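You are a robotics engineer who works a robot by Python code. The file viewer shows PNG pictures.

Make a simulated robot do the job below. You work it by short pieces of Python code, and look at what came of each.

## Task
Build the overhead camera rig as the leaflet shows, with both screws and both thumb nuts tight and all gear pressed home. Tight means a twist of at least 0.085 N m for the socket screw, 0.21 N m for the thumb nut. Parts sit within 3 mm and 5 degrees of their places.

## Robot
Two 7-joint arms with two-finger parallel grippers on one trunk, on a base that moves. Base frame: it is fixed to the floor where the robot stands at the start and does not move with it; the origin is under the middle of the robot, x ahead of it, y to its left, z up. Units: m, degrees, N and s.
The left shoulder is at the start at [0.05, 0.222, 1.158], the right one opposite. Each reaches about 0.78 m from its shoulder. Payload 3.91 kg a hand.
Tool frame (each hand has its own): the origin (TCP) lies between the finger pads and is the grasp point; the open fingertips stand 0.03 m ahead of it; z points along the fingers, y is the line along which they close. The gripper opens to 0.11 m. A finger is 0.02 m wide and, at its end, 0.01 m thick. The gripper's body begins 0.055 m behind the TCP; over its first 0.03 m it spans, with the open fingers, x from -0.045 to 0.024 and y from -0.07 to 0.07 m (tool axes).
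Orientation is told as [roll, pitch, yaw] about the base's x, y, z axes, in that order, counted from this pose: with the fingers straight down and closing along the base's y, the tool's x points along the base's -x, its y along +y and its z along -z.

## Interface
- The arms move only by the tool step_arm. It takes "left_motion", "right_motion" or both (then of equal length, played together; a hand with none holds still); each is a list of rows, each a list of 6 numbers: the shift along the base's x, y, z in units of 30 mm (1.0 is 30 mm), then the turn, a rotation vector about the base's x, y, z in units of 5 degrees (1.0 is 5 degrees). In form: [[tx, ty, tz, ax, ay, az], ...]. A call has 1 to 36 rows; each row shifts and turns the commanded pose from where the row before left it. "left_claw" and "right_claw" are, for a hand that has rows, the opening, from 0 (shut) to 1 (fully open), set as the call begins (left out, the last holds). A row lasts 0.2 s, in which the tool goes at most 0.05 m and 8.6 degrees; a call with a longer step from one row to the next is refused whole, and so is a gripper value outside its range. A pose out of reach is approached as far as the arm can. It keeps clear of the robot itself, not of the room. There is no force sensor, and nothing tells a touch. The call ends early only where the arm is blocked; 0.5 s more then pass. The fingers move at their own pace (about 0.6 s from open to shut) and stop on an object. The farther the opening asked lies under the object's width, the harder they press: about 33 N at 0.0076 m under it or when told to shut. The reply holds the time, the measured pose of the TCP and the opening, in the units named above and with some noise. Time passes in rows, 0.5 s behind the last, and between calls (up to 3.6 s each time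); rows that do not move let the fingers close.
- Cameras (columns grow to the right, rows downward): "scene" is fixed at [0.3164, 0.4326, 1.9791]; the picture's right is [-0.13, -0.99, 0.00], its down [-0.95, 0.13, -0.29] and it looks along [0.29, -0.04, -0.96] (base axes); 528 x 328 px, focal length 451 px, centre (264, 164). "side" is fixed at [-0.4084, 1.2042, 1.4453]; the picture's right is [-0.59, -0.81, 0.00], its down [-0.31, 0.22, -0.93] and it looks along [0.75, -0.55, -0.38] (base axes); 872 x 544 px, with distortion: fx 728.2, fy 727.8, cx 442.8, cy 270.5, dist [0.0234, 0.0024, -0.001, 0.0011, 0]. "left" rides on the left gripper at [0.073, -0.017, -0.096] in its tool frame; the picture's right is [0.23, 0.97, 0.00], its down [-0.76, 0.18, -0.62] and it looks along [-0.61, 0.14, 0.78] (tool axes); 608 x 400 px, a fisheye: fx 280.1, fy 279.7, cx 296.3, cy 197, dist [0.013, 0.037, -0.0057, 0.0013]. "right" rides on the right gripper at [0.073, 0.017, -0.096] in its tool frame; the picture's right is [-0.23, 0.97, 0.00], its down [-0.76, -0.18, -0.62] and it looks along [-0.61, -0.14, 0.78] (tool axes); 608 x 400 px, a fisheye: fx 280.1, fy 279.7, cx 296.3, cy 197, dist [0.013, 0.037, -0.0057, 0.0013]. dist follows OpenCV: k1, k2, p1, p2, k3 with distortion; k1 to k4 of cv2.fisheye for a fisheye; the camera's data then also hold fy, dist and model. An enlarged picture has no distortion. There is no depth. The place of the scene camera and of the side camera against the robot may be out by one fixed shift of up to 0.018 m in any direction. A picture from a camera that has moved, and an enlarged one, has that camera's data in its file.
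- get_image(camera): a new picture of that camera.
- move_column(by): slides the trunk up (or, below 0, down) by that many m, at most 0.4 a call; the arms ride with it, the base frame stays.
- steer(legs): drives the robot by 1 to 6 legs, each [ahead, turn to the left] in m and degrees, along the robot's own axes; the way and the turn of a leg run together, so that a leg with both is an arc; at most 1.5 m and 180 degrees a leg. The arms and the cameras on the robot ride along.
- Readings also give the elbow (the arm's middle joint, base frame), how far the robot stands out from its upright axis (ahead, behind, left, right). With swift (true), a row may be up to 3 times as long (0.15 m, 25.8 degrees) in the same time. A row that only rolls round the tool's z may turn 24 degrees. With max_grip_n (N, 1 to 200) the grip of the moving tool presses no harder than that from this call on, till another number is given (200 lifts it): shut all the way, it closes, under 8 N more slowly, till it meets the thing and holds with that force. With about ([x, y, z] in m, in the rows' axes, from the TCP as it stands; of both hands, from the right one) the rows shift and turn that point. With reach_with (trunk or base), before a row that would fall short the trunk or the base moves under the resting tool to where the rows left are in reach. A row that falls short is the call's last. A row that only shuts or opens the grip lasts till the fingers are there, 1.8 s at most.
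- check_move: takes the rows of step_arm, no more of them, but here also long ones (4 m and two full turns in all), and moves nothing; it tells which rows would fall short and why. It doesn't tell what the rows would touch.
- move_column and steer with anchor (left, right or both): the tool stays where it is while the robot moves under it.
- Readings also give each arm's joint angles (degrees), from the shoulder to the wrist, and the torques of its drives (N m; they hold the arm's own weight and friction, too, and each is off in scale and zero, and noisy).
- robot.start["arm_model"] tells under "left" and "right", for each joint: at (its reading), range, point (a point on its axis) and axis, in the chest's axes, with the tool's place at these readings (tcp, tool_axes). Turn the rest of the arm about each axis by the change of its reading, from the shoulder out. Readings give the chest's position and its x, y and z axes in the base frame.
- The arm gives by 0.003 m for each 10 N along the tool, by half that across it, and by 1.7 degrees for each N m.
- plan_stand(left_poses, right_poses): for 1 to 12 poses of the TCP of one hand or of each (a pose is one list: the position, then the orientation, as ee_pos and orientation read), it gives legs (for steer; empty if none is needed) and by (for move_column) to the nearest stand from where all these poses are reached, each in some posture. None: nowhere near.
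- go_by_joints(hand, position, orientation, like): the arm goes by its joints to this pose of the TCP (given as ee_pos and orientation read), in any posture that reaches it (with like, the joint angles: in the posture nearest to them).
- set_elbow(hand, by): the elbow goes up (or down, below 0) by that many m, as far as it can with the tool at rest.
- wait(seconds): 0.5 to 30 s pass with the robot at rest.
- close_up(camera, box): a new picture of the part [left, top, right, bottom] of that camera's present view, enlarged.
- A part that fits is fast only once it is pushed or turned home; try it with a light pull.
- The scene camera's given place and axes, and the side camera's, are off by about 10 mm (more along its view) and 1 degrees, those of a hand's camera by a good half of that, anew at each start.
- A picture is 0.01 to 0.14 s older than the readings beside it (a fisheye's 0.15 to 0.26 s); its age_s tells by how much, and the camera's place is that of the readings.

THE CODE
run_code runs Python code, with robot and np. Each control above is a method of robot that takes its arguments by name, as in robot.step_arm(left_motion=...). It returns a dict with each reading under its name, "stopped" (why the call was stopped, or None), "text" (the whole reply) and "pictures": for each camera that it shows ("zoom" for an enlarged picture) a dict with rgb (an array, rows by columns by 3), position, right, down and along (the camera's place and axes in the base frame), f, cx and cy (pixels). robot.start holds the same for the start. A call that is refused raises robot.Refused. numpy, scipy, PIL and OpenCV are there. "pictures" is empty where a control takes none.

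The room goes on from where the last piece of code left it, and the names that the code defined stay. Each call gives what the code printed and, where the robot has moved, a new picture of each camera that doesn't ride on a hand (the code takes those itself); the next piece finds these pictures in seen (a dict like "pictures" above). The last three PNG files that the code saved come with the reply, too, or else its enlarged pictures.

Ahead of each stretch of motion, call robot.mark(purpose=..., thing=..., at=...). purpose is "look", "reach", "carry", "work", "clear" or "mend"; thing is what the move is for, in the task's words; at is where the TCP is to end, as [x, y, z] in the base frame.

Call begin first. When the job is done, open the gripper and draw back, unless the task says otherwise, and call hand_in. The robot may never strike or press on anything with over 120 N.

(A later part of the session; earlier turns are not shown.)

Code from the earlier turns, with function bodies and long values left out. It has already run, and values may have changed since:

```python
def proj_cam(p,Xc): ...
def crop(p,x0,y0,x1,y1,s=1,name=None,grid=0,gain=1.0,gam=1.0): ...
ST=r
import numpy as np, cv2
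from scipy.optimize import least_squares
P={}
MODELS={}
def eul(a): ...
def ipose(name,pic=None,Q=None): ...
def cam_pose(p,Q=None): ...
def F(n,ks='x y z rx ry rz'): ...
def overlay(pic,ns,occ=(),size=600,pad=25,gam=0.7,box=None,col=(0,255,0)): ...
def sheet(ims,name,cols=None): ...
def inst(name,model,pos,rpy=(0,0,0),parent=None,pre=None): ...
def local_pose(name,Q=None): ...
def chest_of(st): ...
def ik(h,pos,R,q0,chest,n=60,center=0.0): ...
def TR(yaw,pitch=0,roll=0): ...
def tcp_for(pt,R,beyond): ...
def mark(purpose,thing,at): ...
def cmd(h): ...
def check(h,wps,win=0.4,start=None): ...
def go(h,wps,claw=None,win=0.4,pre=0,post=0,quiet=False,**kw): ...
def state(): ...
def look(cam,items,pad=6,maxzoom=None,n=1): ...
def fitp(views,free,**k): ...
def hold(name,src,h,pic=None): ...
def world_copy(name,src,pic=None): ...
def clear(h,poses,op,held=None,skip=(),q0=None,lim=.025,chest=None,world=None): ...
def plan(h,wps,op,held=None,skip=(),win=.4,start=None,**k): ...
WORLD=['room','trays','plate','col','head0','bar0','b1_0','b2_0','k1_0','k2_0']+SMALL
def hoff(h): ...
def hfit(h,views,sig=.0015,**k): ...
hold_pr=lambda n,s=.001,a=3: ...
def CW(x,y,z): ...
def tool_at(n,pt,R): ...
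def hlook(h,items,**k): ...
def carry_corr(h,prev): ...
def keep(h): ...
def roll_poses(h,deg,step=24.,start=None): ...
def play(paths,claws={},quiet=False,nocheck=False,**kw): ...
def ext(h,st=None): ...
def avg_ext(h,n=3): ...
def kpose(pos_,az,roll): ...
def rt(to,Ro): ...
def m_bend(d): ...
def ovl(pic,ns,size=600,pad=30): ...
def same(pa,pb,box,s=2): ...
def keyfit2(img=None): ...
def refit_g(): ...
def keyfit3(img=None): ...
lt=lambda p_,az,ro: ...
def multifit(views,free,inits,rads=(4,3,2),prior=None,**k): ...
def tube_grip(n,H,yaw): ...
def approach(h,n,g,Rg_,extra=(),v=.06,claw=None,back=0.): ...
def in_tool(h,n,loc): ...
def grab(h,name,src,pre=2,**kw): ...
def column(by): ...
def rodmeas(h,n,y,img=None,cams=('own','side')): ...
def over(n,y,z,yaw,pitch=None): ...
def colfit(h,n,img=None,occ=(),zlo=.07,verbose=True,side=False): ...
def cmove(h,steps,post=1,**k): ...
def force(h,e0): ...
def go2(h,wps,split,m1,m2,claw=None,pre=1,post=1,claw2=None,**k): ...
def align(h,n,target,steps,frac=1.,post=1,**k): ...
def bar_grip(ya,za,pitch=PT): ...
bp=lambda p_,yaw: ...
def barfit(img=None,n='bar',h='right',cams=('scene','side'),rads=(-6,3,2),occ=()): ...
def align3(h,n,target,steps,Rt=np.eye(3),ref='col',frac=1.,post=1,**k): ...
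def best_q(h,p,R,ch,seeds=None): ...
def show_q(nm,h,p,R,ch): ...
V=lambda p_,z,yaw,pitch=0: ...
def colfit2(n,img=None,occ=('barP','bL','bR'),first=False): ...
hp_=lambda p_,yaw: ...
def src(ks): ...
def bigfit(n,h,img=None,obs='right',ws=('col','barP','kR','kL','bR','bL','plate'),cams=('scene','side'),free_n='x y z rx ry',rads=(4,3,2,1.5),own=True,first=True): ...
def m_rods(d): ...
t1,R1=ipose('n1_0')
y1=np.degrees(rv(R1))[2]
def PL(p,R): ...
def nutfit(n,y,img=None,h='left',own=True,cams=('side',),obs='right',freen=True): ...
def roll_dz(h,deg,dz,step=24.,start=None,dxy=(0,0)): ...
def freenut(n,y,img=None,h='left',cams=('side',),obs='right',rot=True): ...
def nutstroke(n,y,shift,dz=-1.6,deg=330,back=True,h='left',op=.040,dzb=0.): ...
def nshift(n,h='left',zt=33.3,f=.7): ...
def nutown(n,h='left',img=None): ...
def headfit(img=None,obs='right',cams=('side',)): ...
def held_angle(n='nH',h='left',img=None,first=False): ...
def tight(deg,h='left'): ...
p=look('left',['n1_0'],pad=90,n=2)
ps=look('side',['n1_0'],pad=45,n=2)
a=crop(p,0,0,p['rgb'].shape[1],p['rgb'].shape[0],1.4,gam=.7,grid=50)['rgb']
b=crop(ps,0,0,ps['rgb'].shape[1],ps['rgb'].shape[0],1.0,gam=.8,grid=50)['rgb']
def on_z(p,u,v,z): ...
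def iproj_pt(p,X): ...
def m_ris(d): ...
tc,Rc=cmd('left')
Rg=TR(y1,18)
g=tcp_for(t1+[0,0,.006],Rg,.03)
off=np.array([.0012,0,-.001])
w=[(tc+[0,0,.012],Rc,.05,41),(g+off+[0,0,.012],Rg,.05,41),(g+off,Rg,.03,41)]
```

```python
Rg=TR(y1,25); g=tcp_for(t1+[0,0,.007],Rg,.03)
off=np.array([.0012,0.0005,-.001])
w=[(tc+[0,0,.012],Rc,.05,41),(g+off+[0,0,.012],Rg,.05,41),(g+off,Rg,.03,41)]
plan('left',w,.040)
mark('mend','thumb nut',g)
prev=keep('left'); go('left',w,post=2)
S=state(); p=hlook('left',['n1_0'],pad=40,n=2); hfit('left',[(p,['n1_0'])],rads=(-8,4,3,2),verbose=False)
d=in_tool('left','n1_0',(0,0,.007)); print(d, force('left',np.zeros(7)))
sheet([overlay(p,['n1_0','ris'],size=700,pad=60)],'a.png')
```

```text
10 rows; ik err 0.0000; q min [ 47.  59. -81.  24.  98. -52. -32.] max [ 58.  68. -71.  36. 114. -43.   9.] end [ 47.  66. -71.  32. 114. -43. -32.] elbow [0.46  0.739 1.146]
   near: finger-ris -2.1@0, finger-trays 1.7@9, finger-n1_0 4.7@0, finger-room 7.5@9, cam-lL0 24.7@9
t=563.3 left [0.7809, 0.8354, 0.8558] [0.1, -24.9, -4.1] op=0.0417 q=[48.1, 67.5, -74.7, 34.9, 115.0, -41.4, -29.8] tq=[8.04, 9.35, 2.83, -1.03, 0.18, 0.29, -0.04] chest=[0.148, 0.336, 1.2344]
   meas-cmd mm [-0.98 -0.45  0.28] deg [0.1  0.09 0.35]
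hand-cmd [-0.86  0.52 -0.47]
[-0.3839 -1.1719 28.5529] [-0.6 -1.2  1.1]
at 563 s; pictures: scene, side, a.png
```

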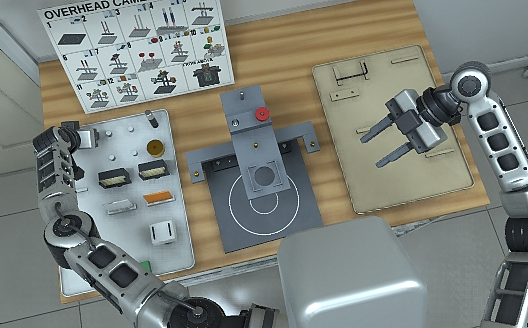

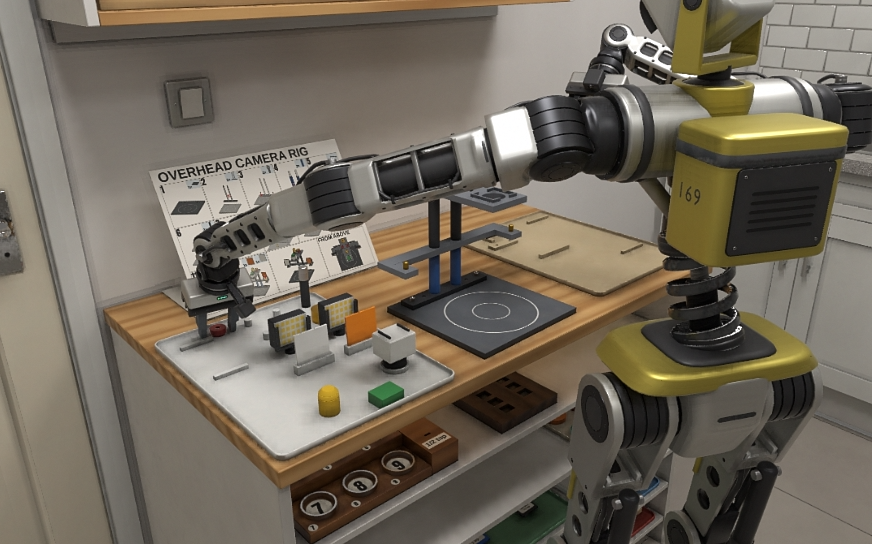

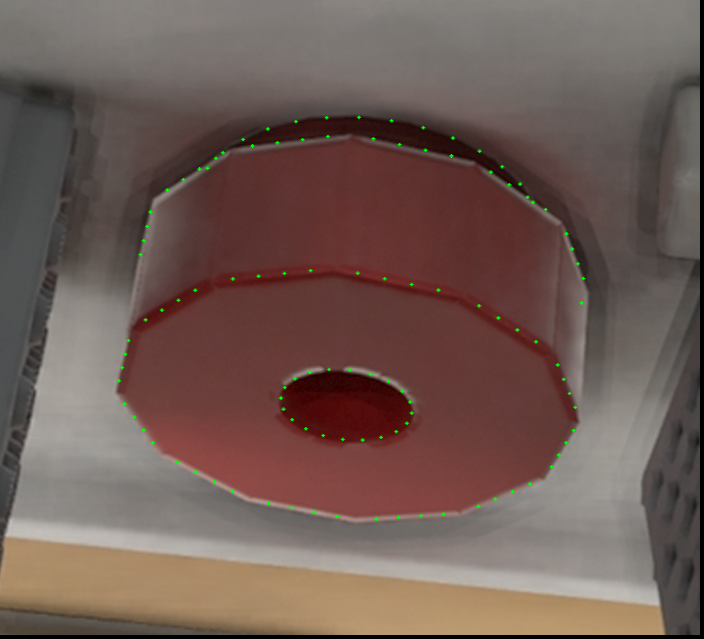

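```python
mark('reach','thumb nut',cmd('left')[0])
grab('left','n1','n1_0',pre=1)
S=state(); p=hlook('left',['n1'],pad=30,n=2); P['n1.y']=0.
fitp([(p,['n1'])],F('n1'),rads=(-6,3,2),prior=hold_pr('n1',.001,1)); print(local_pose('n1')[0]*1000, np.round(ipose('n1')[1][:,2],4))
sheet([overlay(p,['n1'],size=500,pad=60)],'a.png')
tc,Rc=cmd('left'); Rt=TR(95,25); top=tool_at('n1',CW(0,.03,.270),Rt)-[.001,.001,.001]
w=[(tc+[-.012,-.003,.06],Rc,.15,41),(np.array([.73,.70,1.07]),TR(40,25),.22,41),(np.array([.69,.53,1.165]),TR(78,25),.22,41),(top+[0,0,.025],Rt,.2,41),(top,Rt,.05,41)]
plan('left',w,.029,held='n1'); check('left',w)
```

```text
opening 0.0281
n1.x=3.01(0.21) n1.y=0.13(0.11) n1.z=34.22(0.33) n1.rx=0.18(0.47) n1.ry=0.85(0.22) n1.rz=0.06(0.75)
   left/n1 n=86/86 mad=0.25
[ 3.0054  0.1266 34.2243] [0.0149 0.0019 0.9999]
20 rows; ik err 0.0040; q min [  49.   36. -104.   37.   63. -114.  -29.] max [112.  89. -65. 101. 114. -42. 160.] end [ 108.   36. -104.   84.   96. -112.  160.] elbow [0.552 0.594 1.308]
   near: held-ris 7.8@0, finger-ris 8.1@0, held-trays 8.2@0, finger-trays 9.3@0, held-col 9.5@19, held-room 14.1@0, finger-col 14.4@19, finger-room 15.1@0, held-headP 19.8@19, finger-headP 20.9@19
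20 rows; every row is in reach
    0 [ 49.  69. -75.  37. 114. -42. -29.] err 0.0000 elbow [0.455 0.749 1.156]
    4 [ 61.  87. -78.  77.  82. -50.  24.] err 0.0000 elbow [0.402 0.796 1.222]
    8 [ 72.  83. -68.  99.  64. -89.  77.] err 0.0000 elbow [0.422 0.785 1.225]
    12 [ 105.   60.  -93.   98.   79. -114.  126.] err 0.0037 elbow [0.508 0.704 1.277]
    16 [ 110.   36. -104.   84.   97. -114.  158.] err 0.0000 elbow [0.55  0.595 1.316]
    19 [ 108.   36. -104.   84.   96. -112.  160.] err 0.0000 elbow [0.552 0.594 1.308]
at 564 s; pictures: scene, side, a.png
```

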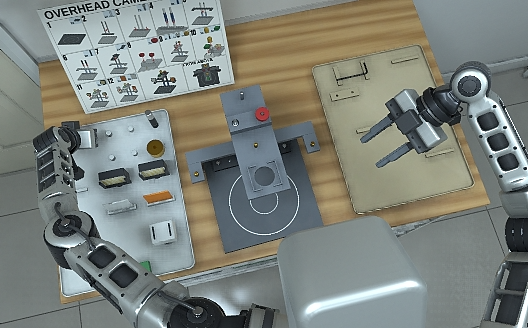

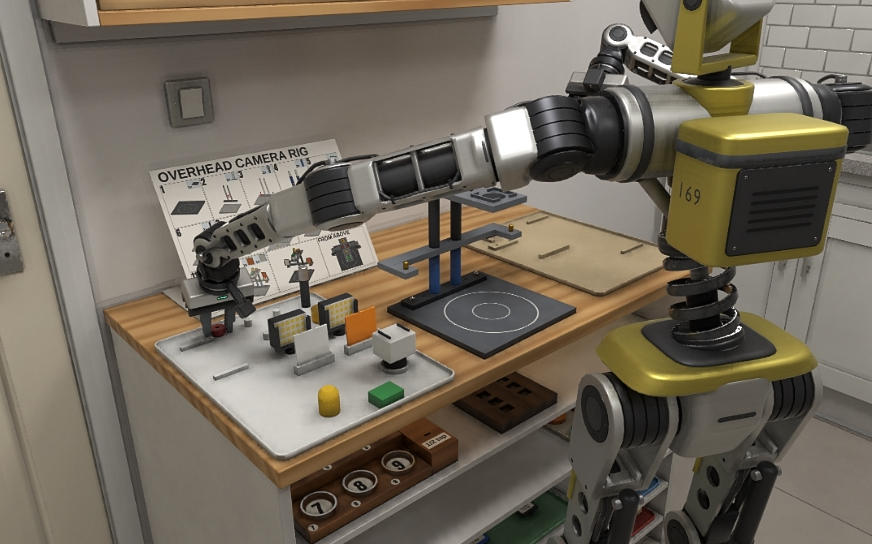

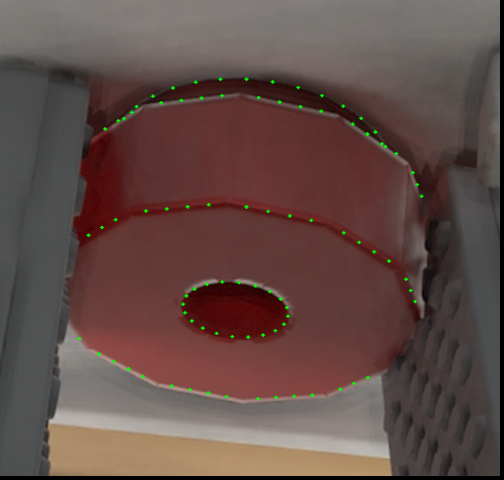

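```python
Rt=TR(38,25); top=tool_at('n1',CW(0,.03,.2695),Rt)-[.0005,.001,.001]
w=[(tc+[-.012,-.003,.06],Rc,.15,41),(np.array([.73,.70,1.06]),TR(15,25),.22,41),(np.array([.68,.53,1.15]),TR(30,25),.22,41),(top+[0,0,.018],Rt,.2,41),(top,Rt,.05,41)]
plan('left',w,.029,held='n1'); check('left',w)
```

```text
18 rows; ik err 0.0009; q min [  49.   47.  -78.   37.   68. -114.  -29.] max [ 92.  91. -62. 114. 114. -42. 112.] end [  91.   48.  -78.  108.   71. -113.  112.] elbow [0.544 0.649 1.242]
   near: held-ris 7.9@0, finger-ris 8.1@0, held-trays 8.4@0, held-col 9.3@17, finger-trays 9.4@0, held-room 14.2@0, finger-col 14.3@17, finger-room 15.2@0, held-headP 19.3@17, finger-nRP 19.8@17, finger-headP 20.4@17
18 rows; every row is in reach
    0 [ 49.  69. -75.  37. 114. -42. -29.] err 0.0000 elbow [0.455 0.749 1.156]
    3 [ 57.  85. -78.  67.  96. -45.   0.] err 0.0000 elbow [0.41  0.791 1.213]
    6 [ 66.  91. -71.  95.  74. -65.  40.] err 0.0000 elbow [0.387 0.802 1.235]
    9 [ 74.  82. -64. 110.  68. -91.  68.] err 0.0000 elbow [0.425 0.783 1.227]
    12 [  81.   62.  -62.  113.   68. -114.   93.] err 0.0000 elbow [0.505 0.713 1.22 ]
    15 [  92.   47.  -77.  108.   72. -114.  112.] err 0.0000 elbow [0.544 0.648 1.246]
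    17 [  91.   48.  -78.  108.   71. -113.  112.] err 0.0000 elbow [0.544 0.649 1.242]
at 564 s; pictures: scene, side
```

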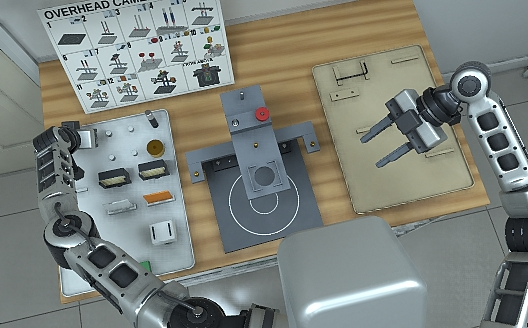

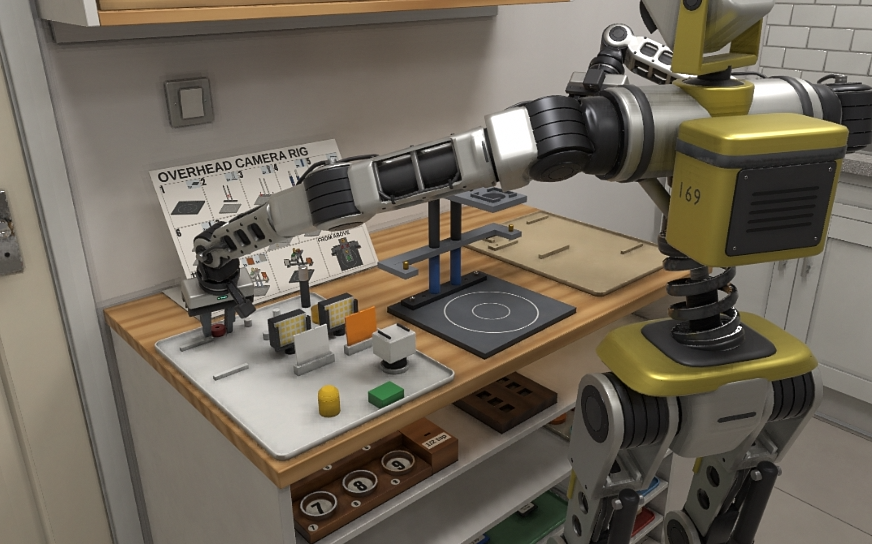

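```python
Rt=TR(-25,25); top=tool_at('n1',CW(0,.03,.2695),Rt)-[.0005,.001,.001]
w=[(tc+[-.012,-.003,.06],Rc,.15,41),(np.array([.73,.70,1.06]),TR(-10,25),.22,41),(np.array([.68,.53,1.15]),TR(-20,25),.22,41),(top+[0,0,.018],Rt,.2,41),(top,Rt,.05,41)]
plan('left',w,.029,held='n1')
mark('carry','thumb nut',top-[0,0,.014])
go('left',w,post=2)
ims=[]; nutfit('n1',.03,ims); sheet(ims,'a.png')
```

```text
18 rows; ik err 0.0000; q min [ 49.  64. -77.  37.  75. -92. -29.] max [ 79.  93. -58. 118. 114. -42.  45.] end [ 78.  65. -61. 118.  75. -91.  45.] elbow [0.495 0.724 1.213]
   near: held-ris 7.8@0, finger-ris 8.1@0, held-trays 8.1@0, finger-trays 9.2@0, held-col 9.4@17, finger-col 13.6@17, held-room 13.9@0, finger-room 15.0@0, held-headP 19.4@17, finger-headP 20.3@17, finger-nRP 23.7@17
t=568.2 left [0.6677, 0.4338, 1.1296] [-0.3, -25.2, -24.6] op=0.0281 q=[76.7, 64.4, -60.3, 118.2, 75.0, -90.6, 45.0] tq=[9.8, 0.6, 5.35, -0.31, -0.19, 0.28, -0.09] chest=[0.1473, 0.3365, 1.2344]
   meas-cmd mm [ 0.05 -1.24 -1.75] deg [-0.33 -0.07  0.27]
nut rel stud [ -0.77  -0.41 267.34] tilt [ 0.34 -0.01] hand-cmd [-0.07  0.59 -1.4 ] in tool [ 3.09  0.03 33.96]
at 568 s; pictures: scene, side, a.png
```

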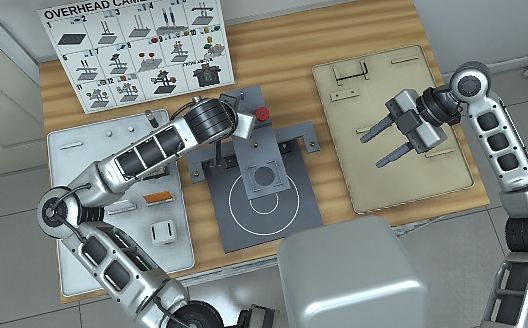

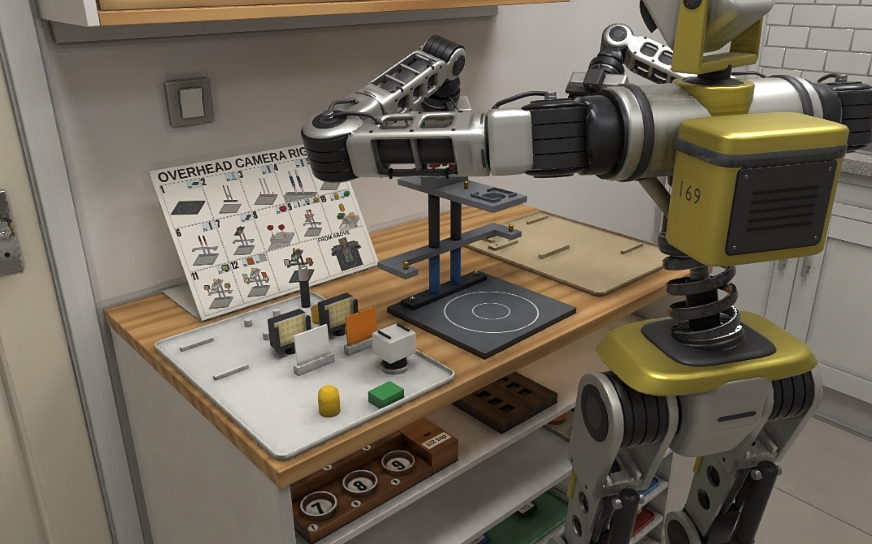

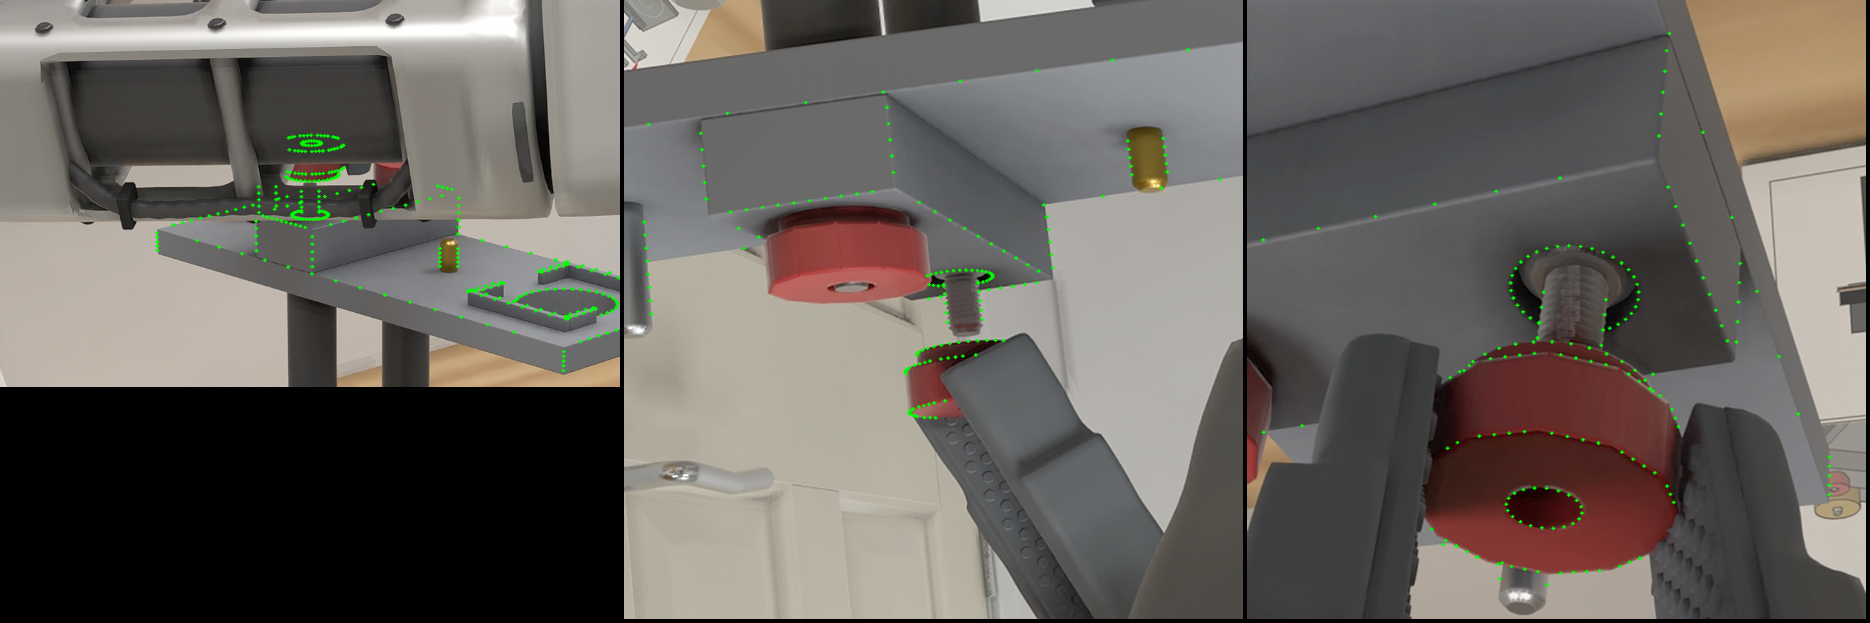

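```python
e_free=ext('left')
cmove('left',[((.7,.4,-2),.012),((.7,.4,-8),.012)],post=1)
print(force('left',e_free))
ims=[]; r=nutfit('n1',.03,ims,cams=()); sheet(ims,'a.png')
```

```text
t=569.7 left [0.6685, 0.4352, 1.123] [-0.3, -25.3, -24.6] op=0.0281 q=[75.7, 64.8, -60.7, 118.5, 74.2, -89.6, 45.1] tq=[10.05, 0.64, 5.44, -0.13, -0.16, 0.22, -0.01] chest=[0.1473, 0.3365, 1.2343]
   meas-cmd mm [ 0.21 -0.34 -0.35] deg [-0.37 -0.16  0.27]
[-0.5  0.3  0.5]
nut rel stud [ -0.17   0.04 260.19] tilt [ 0.26 -0.12] hand-cmd [-0.16  0.53 -0.66] in tool [ 3.13  0.13 33.84]
at 570 s; pictures: scene, side, a.png
```

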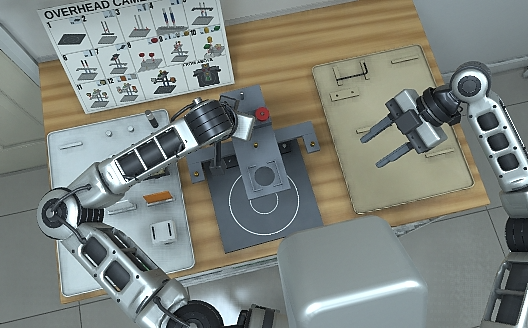

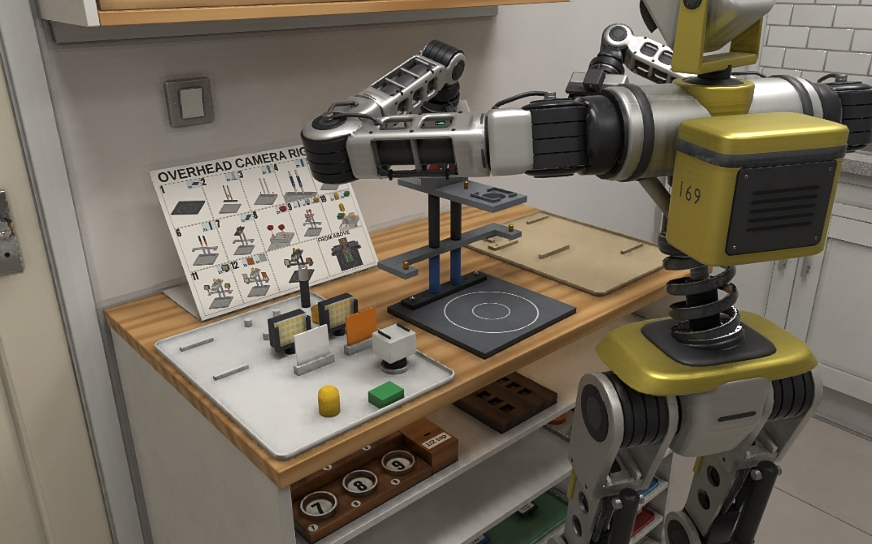

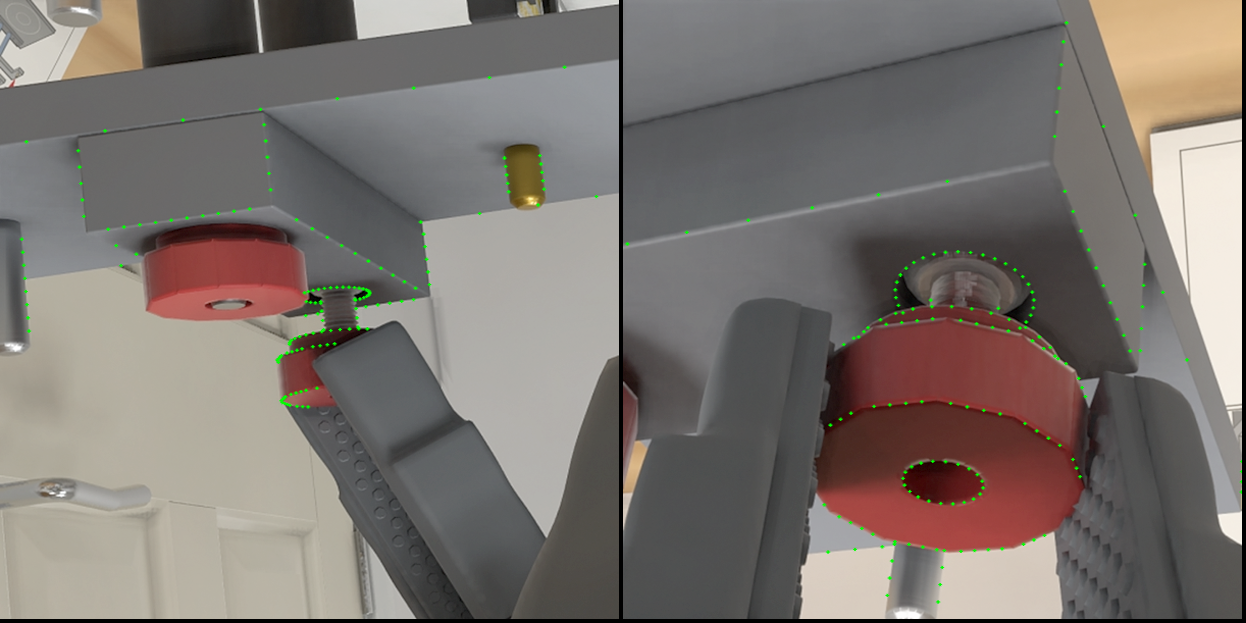

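```python
cmove('left',[((.1,0,-5.3),.012)],post=0,quiet=True); print(force('left',e_free))
world_copy('nL','n1'); c=CW(0,.03,.254); P['nL.x'],P['nL.y'],P['nL.z']=c
off=-hoff('left'); print(off)
tipp=CW(0,.03,.254+.0045)
ps=[cmd('left')]+[(tcp_for(tipp,TR(-25,pt_),.03)+off*pt_/25,TR(-25,pt_)) for pt_ in(18.75,12.5,6.25,0)]
ps+=roll_poses('left',-120,24.,start=ps[-1]); ps+=ps[-1:]
clear('left',ps,.041)
mark('work','thumb nut',CW(0,.03,.282))
prev=keep('left'); play({'left':ps},{'left':.041}); carry_corr('left',prev)
ims=[]; nutown('nL'); freenut('nL',.03,ims,cams=()); nutown('nL',img=ims); sheet(ims,'a.png')
```

```text
[-0.4  0.2  0.8]
[ 0.0002 -0.0005  0.0007]
11 rows; ik err 0.0000; q min [  75.   50.  -65.   95.   74. -111.   38.] max [ 82.  65. -61. 118.  86. -89. 157.] end [  80.   50.  -62.   95.   85. -111.  157.] elbow [0.536 0.661 1.209]
   near: finger-headP 7.1@1, finger-nRP 12.5@6, finger-col 16.2@0
t=573.5 left [0.6784, 0.4318, 1.12] [0.2, -0.1, 95.5] op=0.0408 q=[87.5, 52.1, -72.6, 95.2, 89.9, -105.7, 158.4] tq=[11.8, 0.11, 5.51, 0.17, 0.0, 0.05, -0.07] chest=[0.1474, 0.3365, 1.2344]
   meas-cmd mm [-0.44  0.61  0.93] deg [0.08 0.21 0.5 ]
best score 62 of 93 {'nL.rz': 5}
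in tool [ 0.2   0.   35.14] flat err -3.3 nut-TCP world [ -0.07  -0.1  -35.14]
nut rel stud [ -0.16   0.07 253.95] tilt [0.02 0.61] in tool [ 0.38 -0.03 35.  ] flat err -3.4 nut-TCP world [ -0.03  -0.29 -35.  ]
best score 64 of 93 {'nL.rz': 5}
in tool [ 0.43 -0.03 34.86] flat err -3.4 nut-TCP world [ -0.03  -0.34 -34.86]
at 574 s; pictures: scene, side, a.png
```

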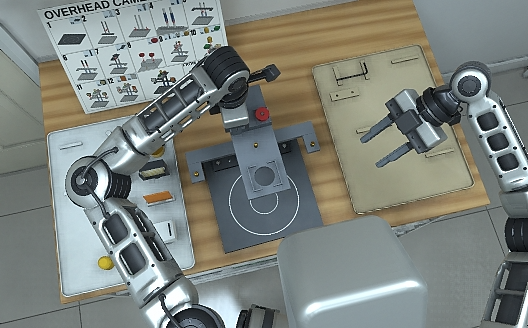

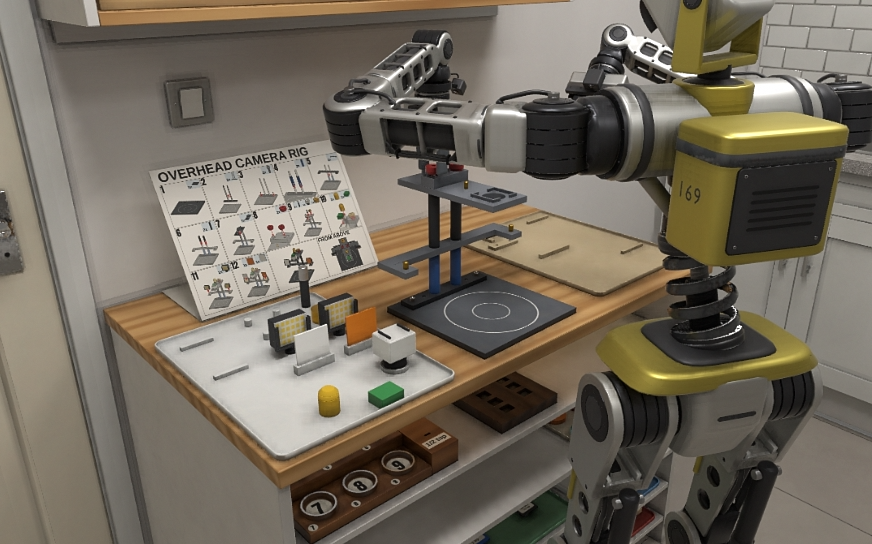

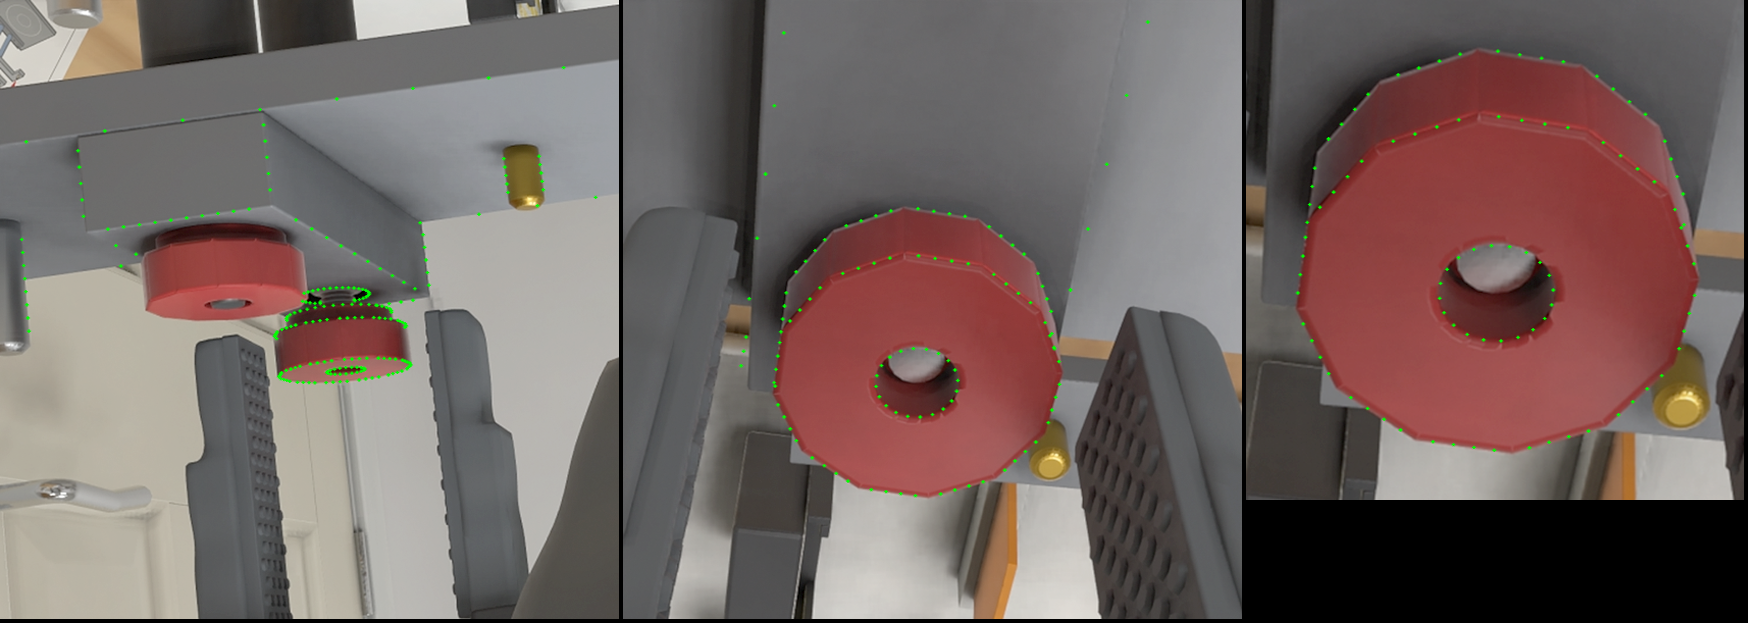

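```python
def nutstroke(n,y,shift,dz=-1.6,deg=330,back=True,h='left',op=.040,dzb=0.,roll=0.):
    t,R=cmd(h); p1=(t+np.array(shift)*1e-3,R@eul((0,0,roll))); prev=keep(h)
    pre=[p1] if np.linalg.norm(shift)>.3 or roll else []
    ps=roll_dz(h,deg,dz,22.,start=p1)
    e0=ext(h)
    play({h:pre+[p1]+ps},{h:0.},quiet=True); e1=ext(h); print('end of stroke: op %.4f'%ST[h+'_opening'],'ext',np.round(e1,2),'q',ST[h+'_joint angles'])
    P[n+'.z']+=-.00125*deg/360
    if back:
        ps=roll_dz(h,-deg,dzb,24.); play({h:[cmd(h)]+ps+ps[-1:]},{h:op},quiet=True)
    carry_corr(h,prev)
sh=nshift('nL'); print(np.round(sh,2))
nutstroke('nL',.03,sh,dz=-1.4,roll=-5)
ims=[]; nutown('nL'); r=freenut('nL',.03,ims,cams=()); sheet(ims,'a.png')
```

```text
[-0.02 -0.24 -1.56]
end of stroke: op 0.0287 ext [-3.09 -0.14 -1.58 -0.17 -0.42 -0.37 -0.04] q [84.8, 51.8, -70.5, 95.4, 88.4, -106.0, -167.0]
best score 39 of 93 {'nL.rz': 10}
in tool [-1.2   0.56 32.93] flat err -3.2 nut-TCP world [ -0.88   1.09 -32.92]
nut rel stud [ -0.16   0.3  252.87] tilt [0.09 0.7 ] in tool [-1.88  0.8  33.86] flat err 0.4 nut-TCP world [ -1.24   1.71 -33.85]
at 581 s; pictures: scene, side, a.png
```

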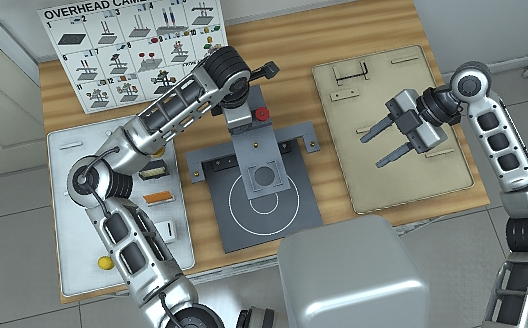

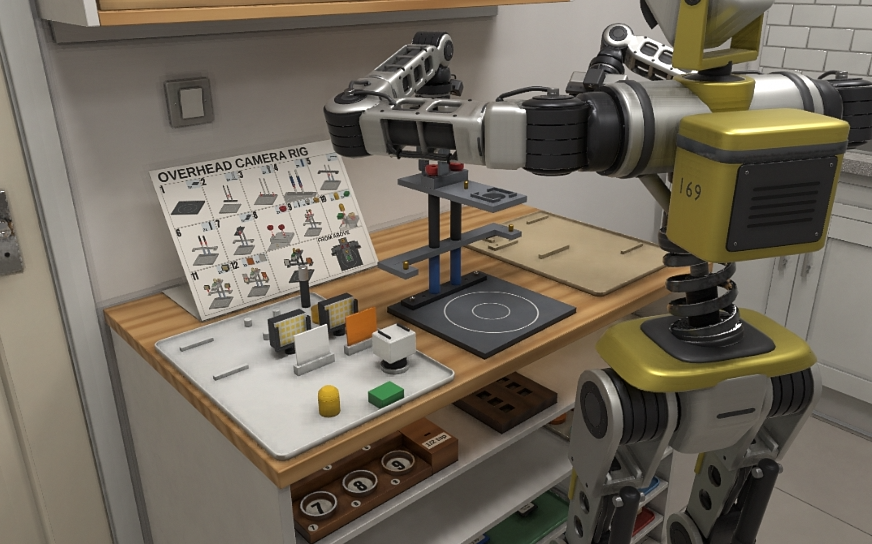

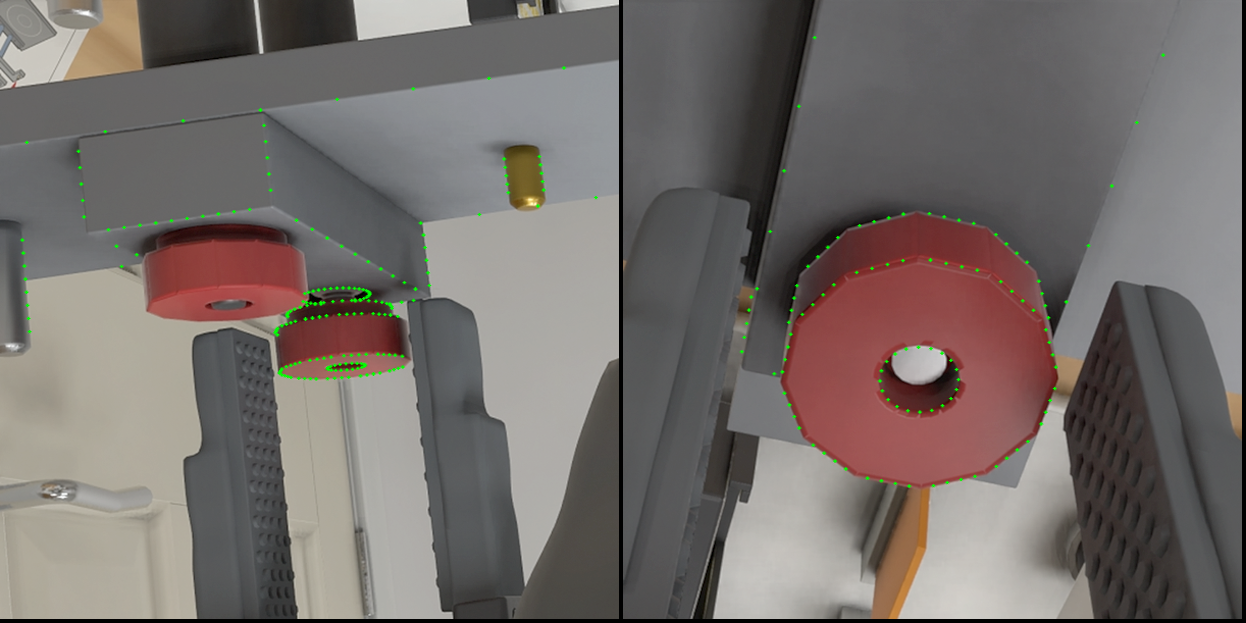

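```python
ims=[]
for i in range(3):
    sh=nshift('nL',f=.5); print(np.round(sh,2))
    nutstroke('nL',.03,sh,dz=-1.15)
    nutown('nL'); im=[]; r=freenut('nL',.03,im,cams=()); ims+=im
    if abs(r[2]-(252.87-1.146*(i+1)))>.5: print('unexpected'); break
ang=nutown('nL')
sheet(ims,'a.png',cols=2)
```

```text
[-0.62  0.85 -0.55]
end of stroke: op 0.0288 ext [-3.23  0.27 -2.42  0.41  0.01 -1.02  0.01] q [86.4, 52.3, -73.3, 95.5, 89.3, -104.1, -167.1]
best score 61 of 93 {'nL.rz': 10}
in tool [ 0.45 -0.02 31.59] flat err 1.3 nut-TCP world [ -0.08  -0.36 -31.59]
nut rel stud [ -0.02   0.21 251.83] tilt [0.11 0.79] in tool [ 0.31  0.02 31.82] flat err 1.5 nut-TCP world [ -0.14  -0.24 -31.82]
[-0.07 -0.12  1.48]
end of stroke: op 0.0286 ext [ 0.68  0.63  0.46 -0.93 -0.7  -1.13 -0.03] q [86.8, 52.4, -73.2, 95.5, 89.7, -104.6, -167.3]
best score 63 of 93 {'nL.rz': -10}
in tool [ 0.54 -0.34 32.52] flat err 2.7 nut-TCP world [  0.29  -0.42 -32.52]
nut rel stud [  0.02   0.15 250.59] tilt [0.18 0.79] in tool [ 0.49 -0.3  32.64] flat err 2.7 nut-TCP world [  0.26  -0.38 -32.64]
[ 0.13 -0.19  0.66]
end of stroke: op 0.0279 ext [-1.03  0.89 -0.53 -0.91 -0.82 -0.96 -0.02] q [85.2, 52.3, -72.2, 95.8, 88.6, -104.3, -167.2]
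best score 59 of 93 {'nL.rz': 5}
in tool [-0.83  0.92 34.14] flat err -0.7 nut-TCP world [ -1.15   0.79 -34.13]
nut rel stud [ -0.21   0.04 249.6 ] tilt [-0.04  0.66] in tool [-0.86  0.92 34.17] flat err -0.6 nut-TCP world [ -1.16   0.82 -34.16]
best score 61 of 93 {'nL.rz': -5}
in tool [-0.91  0.89 34.28] flat err -0.7 nut-TCP world [ -1.15   0.87 -34.28]
at 604 s; pictures: scene, side, a.png
```

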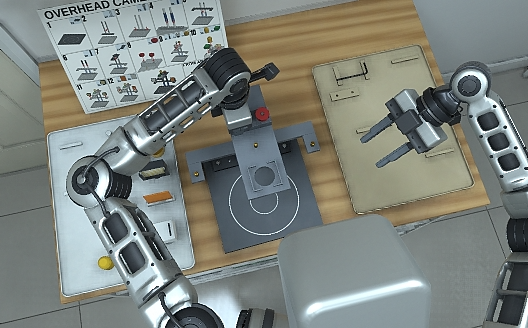

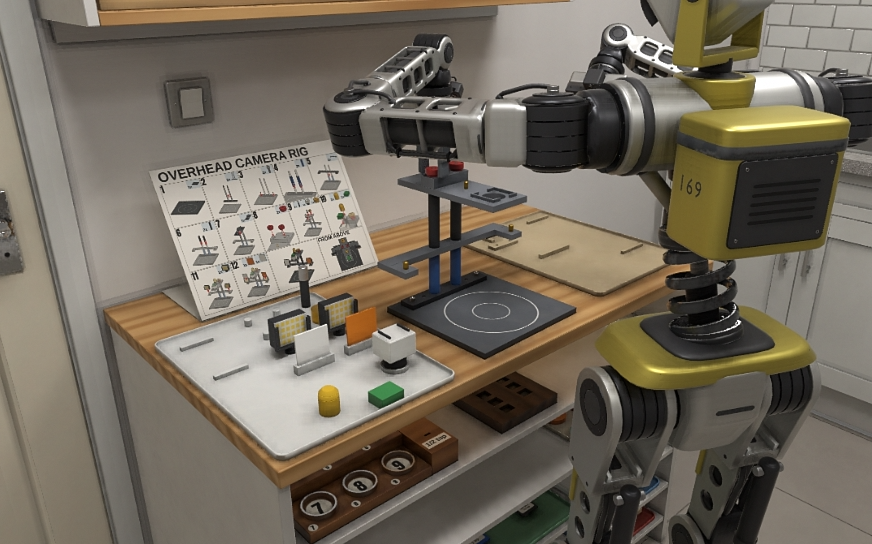

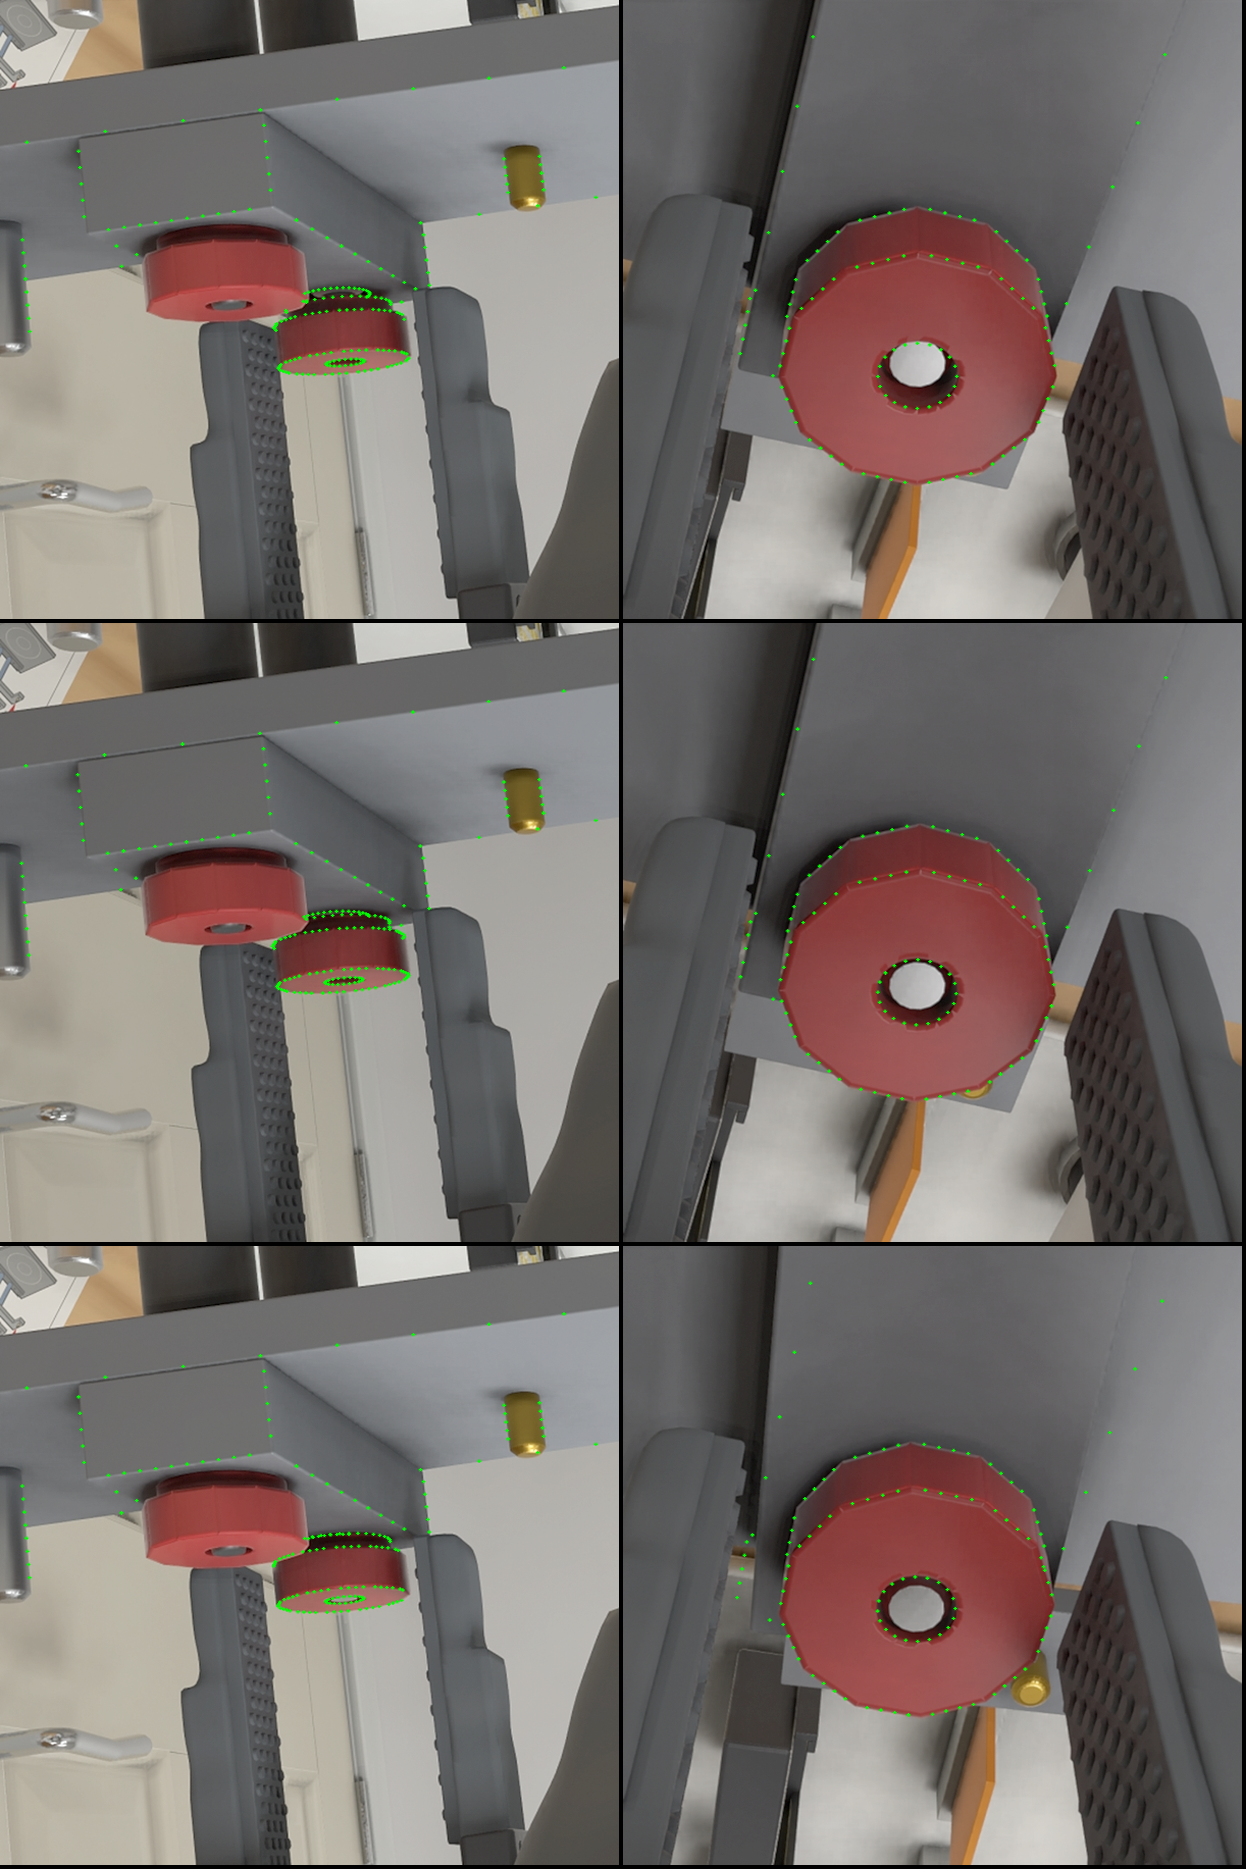

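```python
sh=np.array(nshift('nL',zt=33.2,f=.5)); print(np.round(sh,2))
t,R=cmd('left'); p1=(t+sh*1e-3,R); prev=keep('left')
ps=roll_dz('left',160,-.5,20.,start=p1); play({'left':[p1,p1]+ps},{'left':0.}); carry_corr('left',prev)
e=ext('left'); print(np.round(e,2)); e=e[6]
hold('nH','nL','left'); P['nH.x']=P['nH.y']=0; P['nH.z']=.0332
ims=[]; print(held_angle(img=ims,first=True))
tot=160
while e>-.36 and tot<320:
    d=float(np.clip((.39+e)/.0027*.7,12,40)); d=min(d,325-tot); e=tight(round(d)); tot+=round(d)
print('total',tot); print(held_angle(img=ims)); sheet(ims,'a.png')
```

```text
[-0.57  0.44 -1.08]
t=606.4 left [0.6777, 0.4308, 1.112] [-0.1, -0.4, -59.8] op=0.0276 q=[85.6, 52.6, -72.1, 96.1, 88.9, -104.3, 3.3] tq=[11.99, 0.25, 4.63, 0.38, 0.06, -0.92, -0.33] chest=[0.1487, 0.3355, 1.2394]
   meas-cmd mm [ 0.01 -1.13 -0.66] deg [-0.4  -0.11  0.2 ]
[-0.72  0.16 -0.86  0.44  0.03 -0.96 -0.27]
best score 37 of 69 {'nH.rz': -15}
(np.float64(3.4), array([-1.17,  0.27, 33.54]))
turned 32 q7 -28.5 tq7 -0.39 ext [-2.53 -0.33 -0.9   0.62  0.5  -0.53 -0.32] op 0.0276
turned 17 q7 -45.7 tq7 -0.42 ext [-2.74  0.73 -1.05  0.07  0.52 -1.04 -0.35] op 0.0276
turned 12 q7 -57.4 tq7 -0.46 ext [-2.96  0.91 -1.54  0.71  0.46 -1.13 -0.39] op 0.0276
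total 221
best score 42 of 70 {'nH.rz': 5}
(np.float64(1.0), array([-1.38,  0.21, 33.29]))
at 609 s; pictures: scene, side, a.png
```

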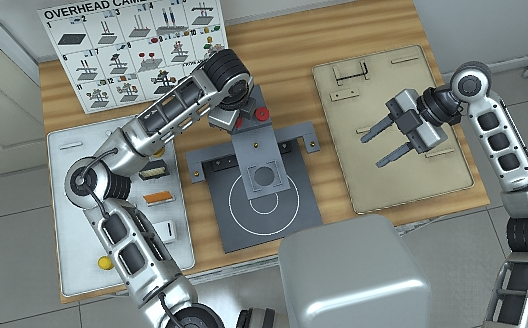

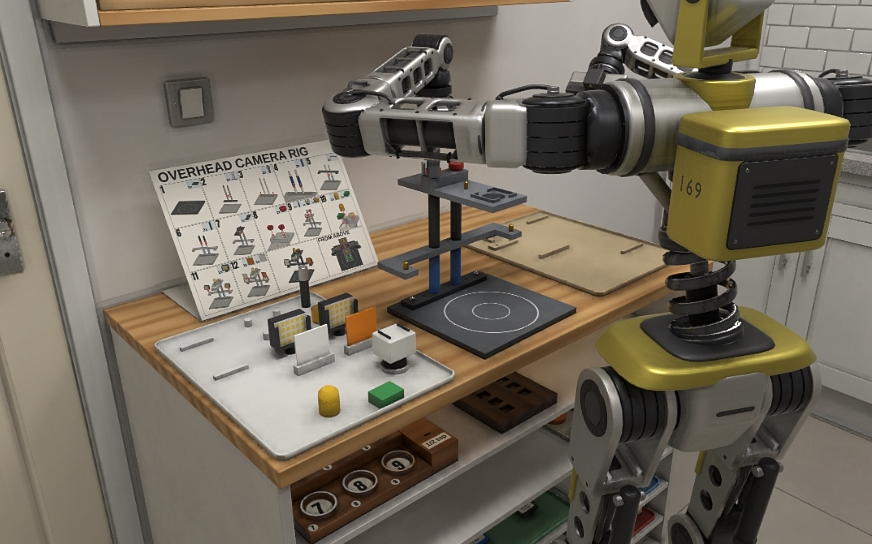

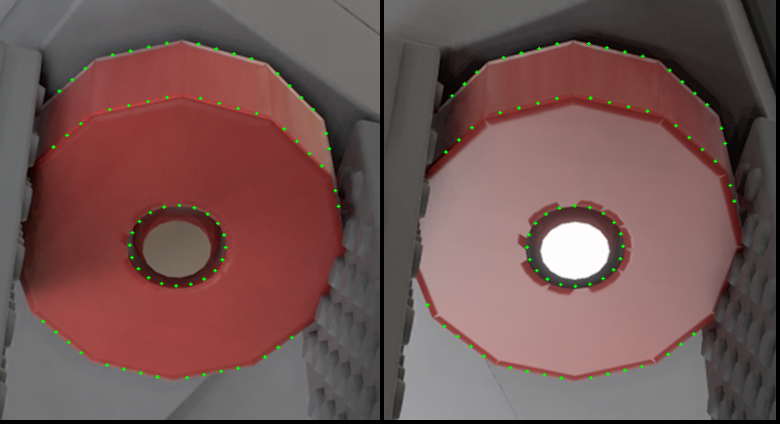

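```python
WORLD.append('nLP')
MODELS['peg']=lambda d:[('cyl',0,0,.0078,0,.015,'t')]
for n in('b1_0','b2_0','k1_0','k2_0'):
    t=ipose(n)[0]; inst('peg'+n,'peg',(t[0],t[1],.8224)); print(n,np.round(t,3))
    if t[1]>.55: WORLD.append('peg'+n)
tm=ipose('mic0')[0]
ps=look('side',['mic0'],pad=8,n=2); im0=overlay(ps,['mic0'],size=500)
tc,Rc=cmd('left'); Rg=TR(-10,15); g=tm+[0,0,.074]
w=[(tc+[0,0,.035],Rc,.1,41),(tc+[.04,.10,.02],TR(-70,6),.2,41),(g-Rg[:,2]*.10,Rg,.2,41),(g-Rg[:,2]*.06,Rg,.1,41)]
plan('left',w+[(g,Rg,.06)],.042,skip=('mic0',)); check('left',w+[(g,Rg,.06)])
q,e,er,pts=ik('left',CW(-.056,0,.229+.074+.02),Rg,[80,50,-70,110,80,-95,50],chest_of(ST),n=100); print(np.round(q),np.round(pts[3],2))
sheet([im0],'a.png')
```

```text
b1_0 [0.724 0.77  0.822]
b2_0 [0.73  0.71  0.822]
k1_0 [0.794 0.777 0.822]
k2_0 [0.8   0.717 0.823]
25 rows; ik err 0.0000; q min [  60.   52.  -76.   59.   82. -108.  -58.] max [ 88.  74. -68.  96.  91. -57.  12.] end [ 60.  62. -76.  59.  83. -57.   7.] elbow [0.489 0.717 1.169]
   near: finger-nLP 5.2@0, finger-headP 8.2@0, finger-col 15.9@0, finger-nRP 22.7@0
25 rows; every row is in reach
    0 [  85.   53.  -71.   96.   89. -105.  -58.] err 0.0000 elbow [0.533 0.67  1.233]
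    5 [  87.   59.  -69.   92.   91. -106.  -42.] err 0.0000 elbow [0.516 0.698 1.24 ]
    10 [ 81.  69. -69.  88.  88. -94. -18.] err 0.0000 elbow [0.481 0.739 1.23 ]
    15 [ 69.  74. -73.  79.  82. -73.   8.] err 0.0000 elbow [0.46  0.756 1.212]
    20 [ 63.  67. -75.  66.  82. -61.  10.] err 0.0000 elbow [0.478 0.734 1.185]
    24 [ 60.  62. -76.  59.  83. -57.   7.] err 0.0000 elbow [0.489 0.717 1.169]
[  87.   52.  -67.  116.   83. -105.   70.] [0.53 0.67 1.24]
at 609 s; pictures: scene, side, a.png
```

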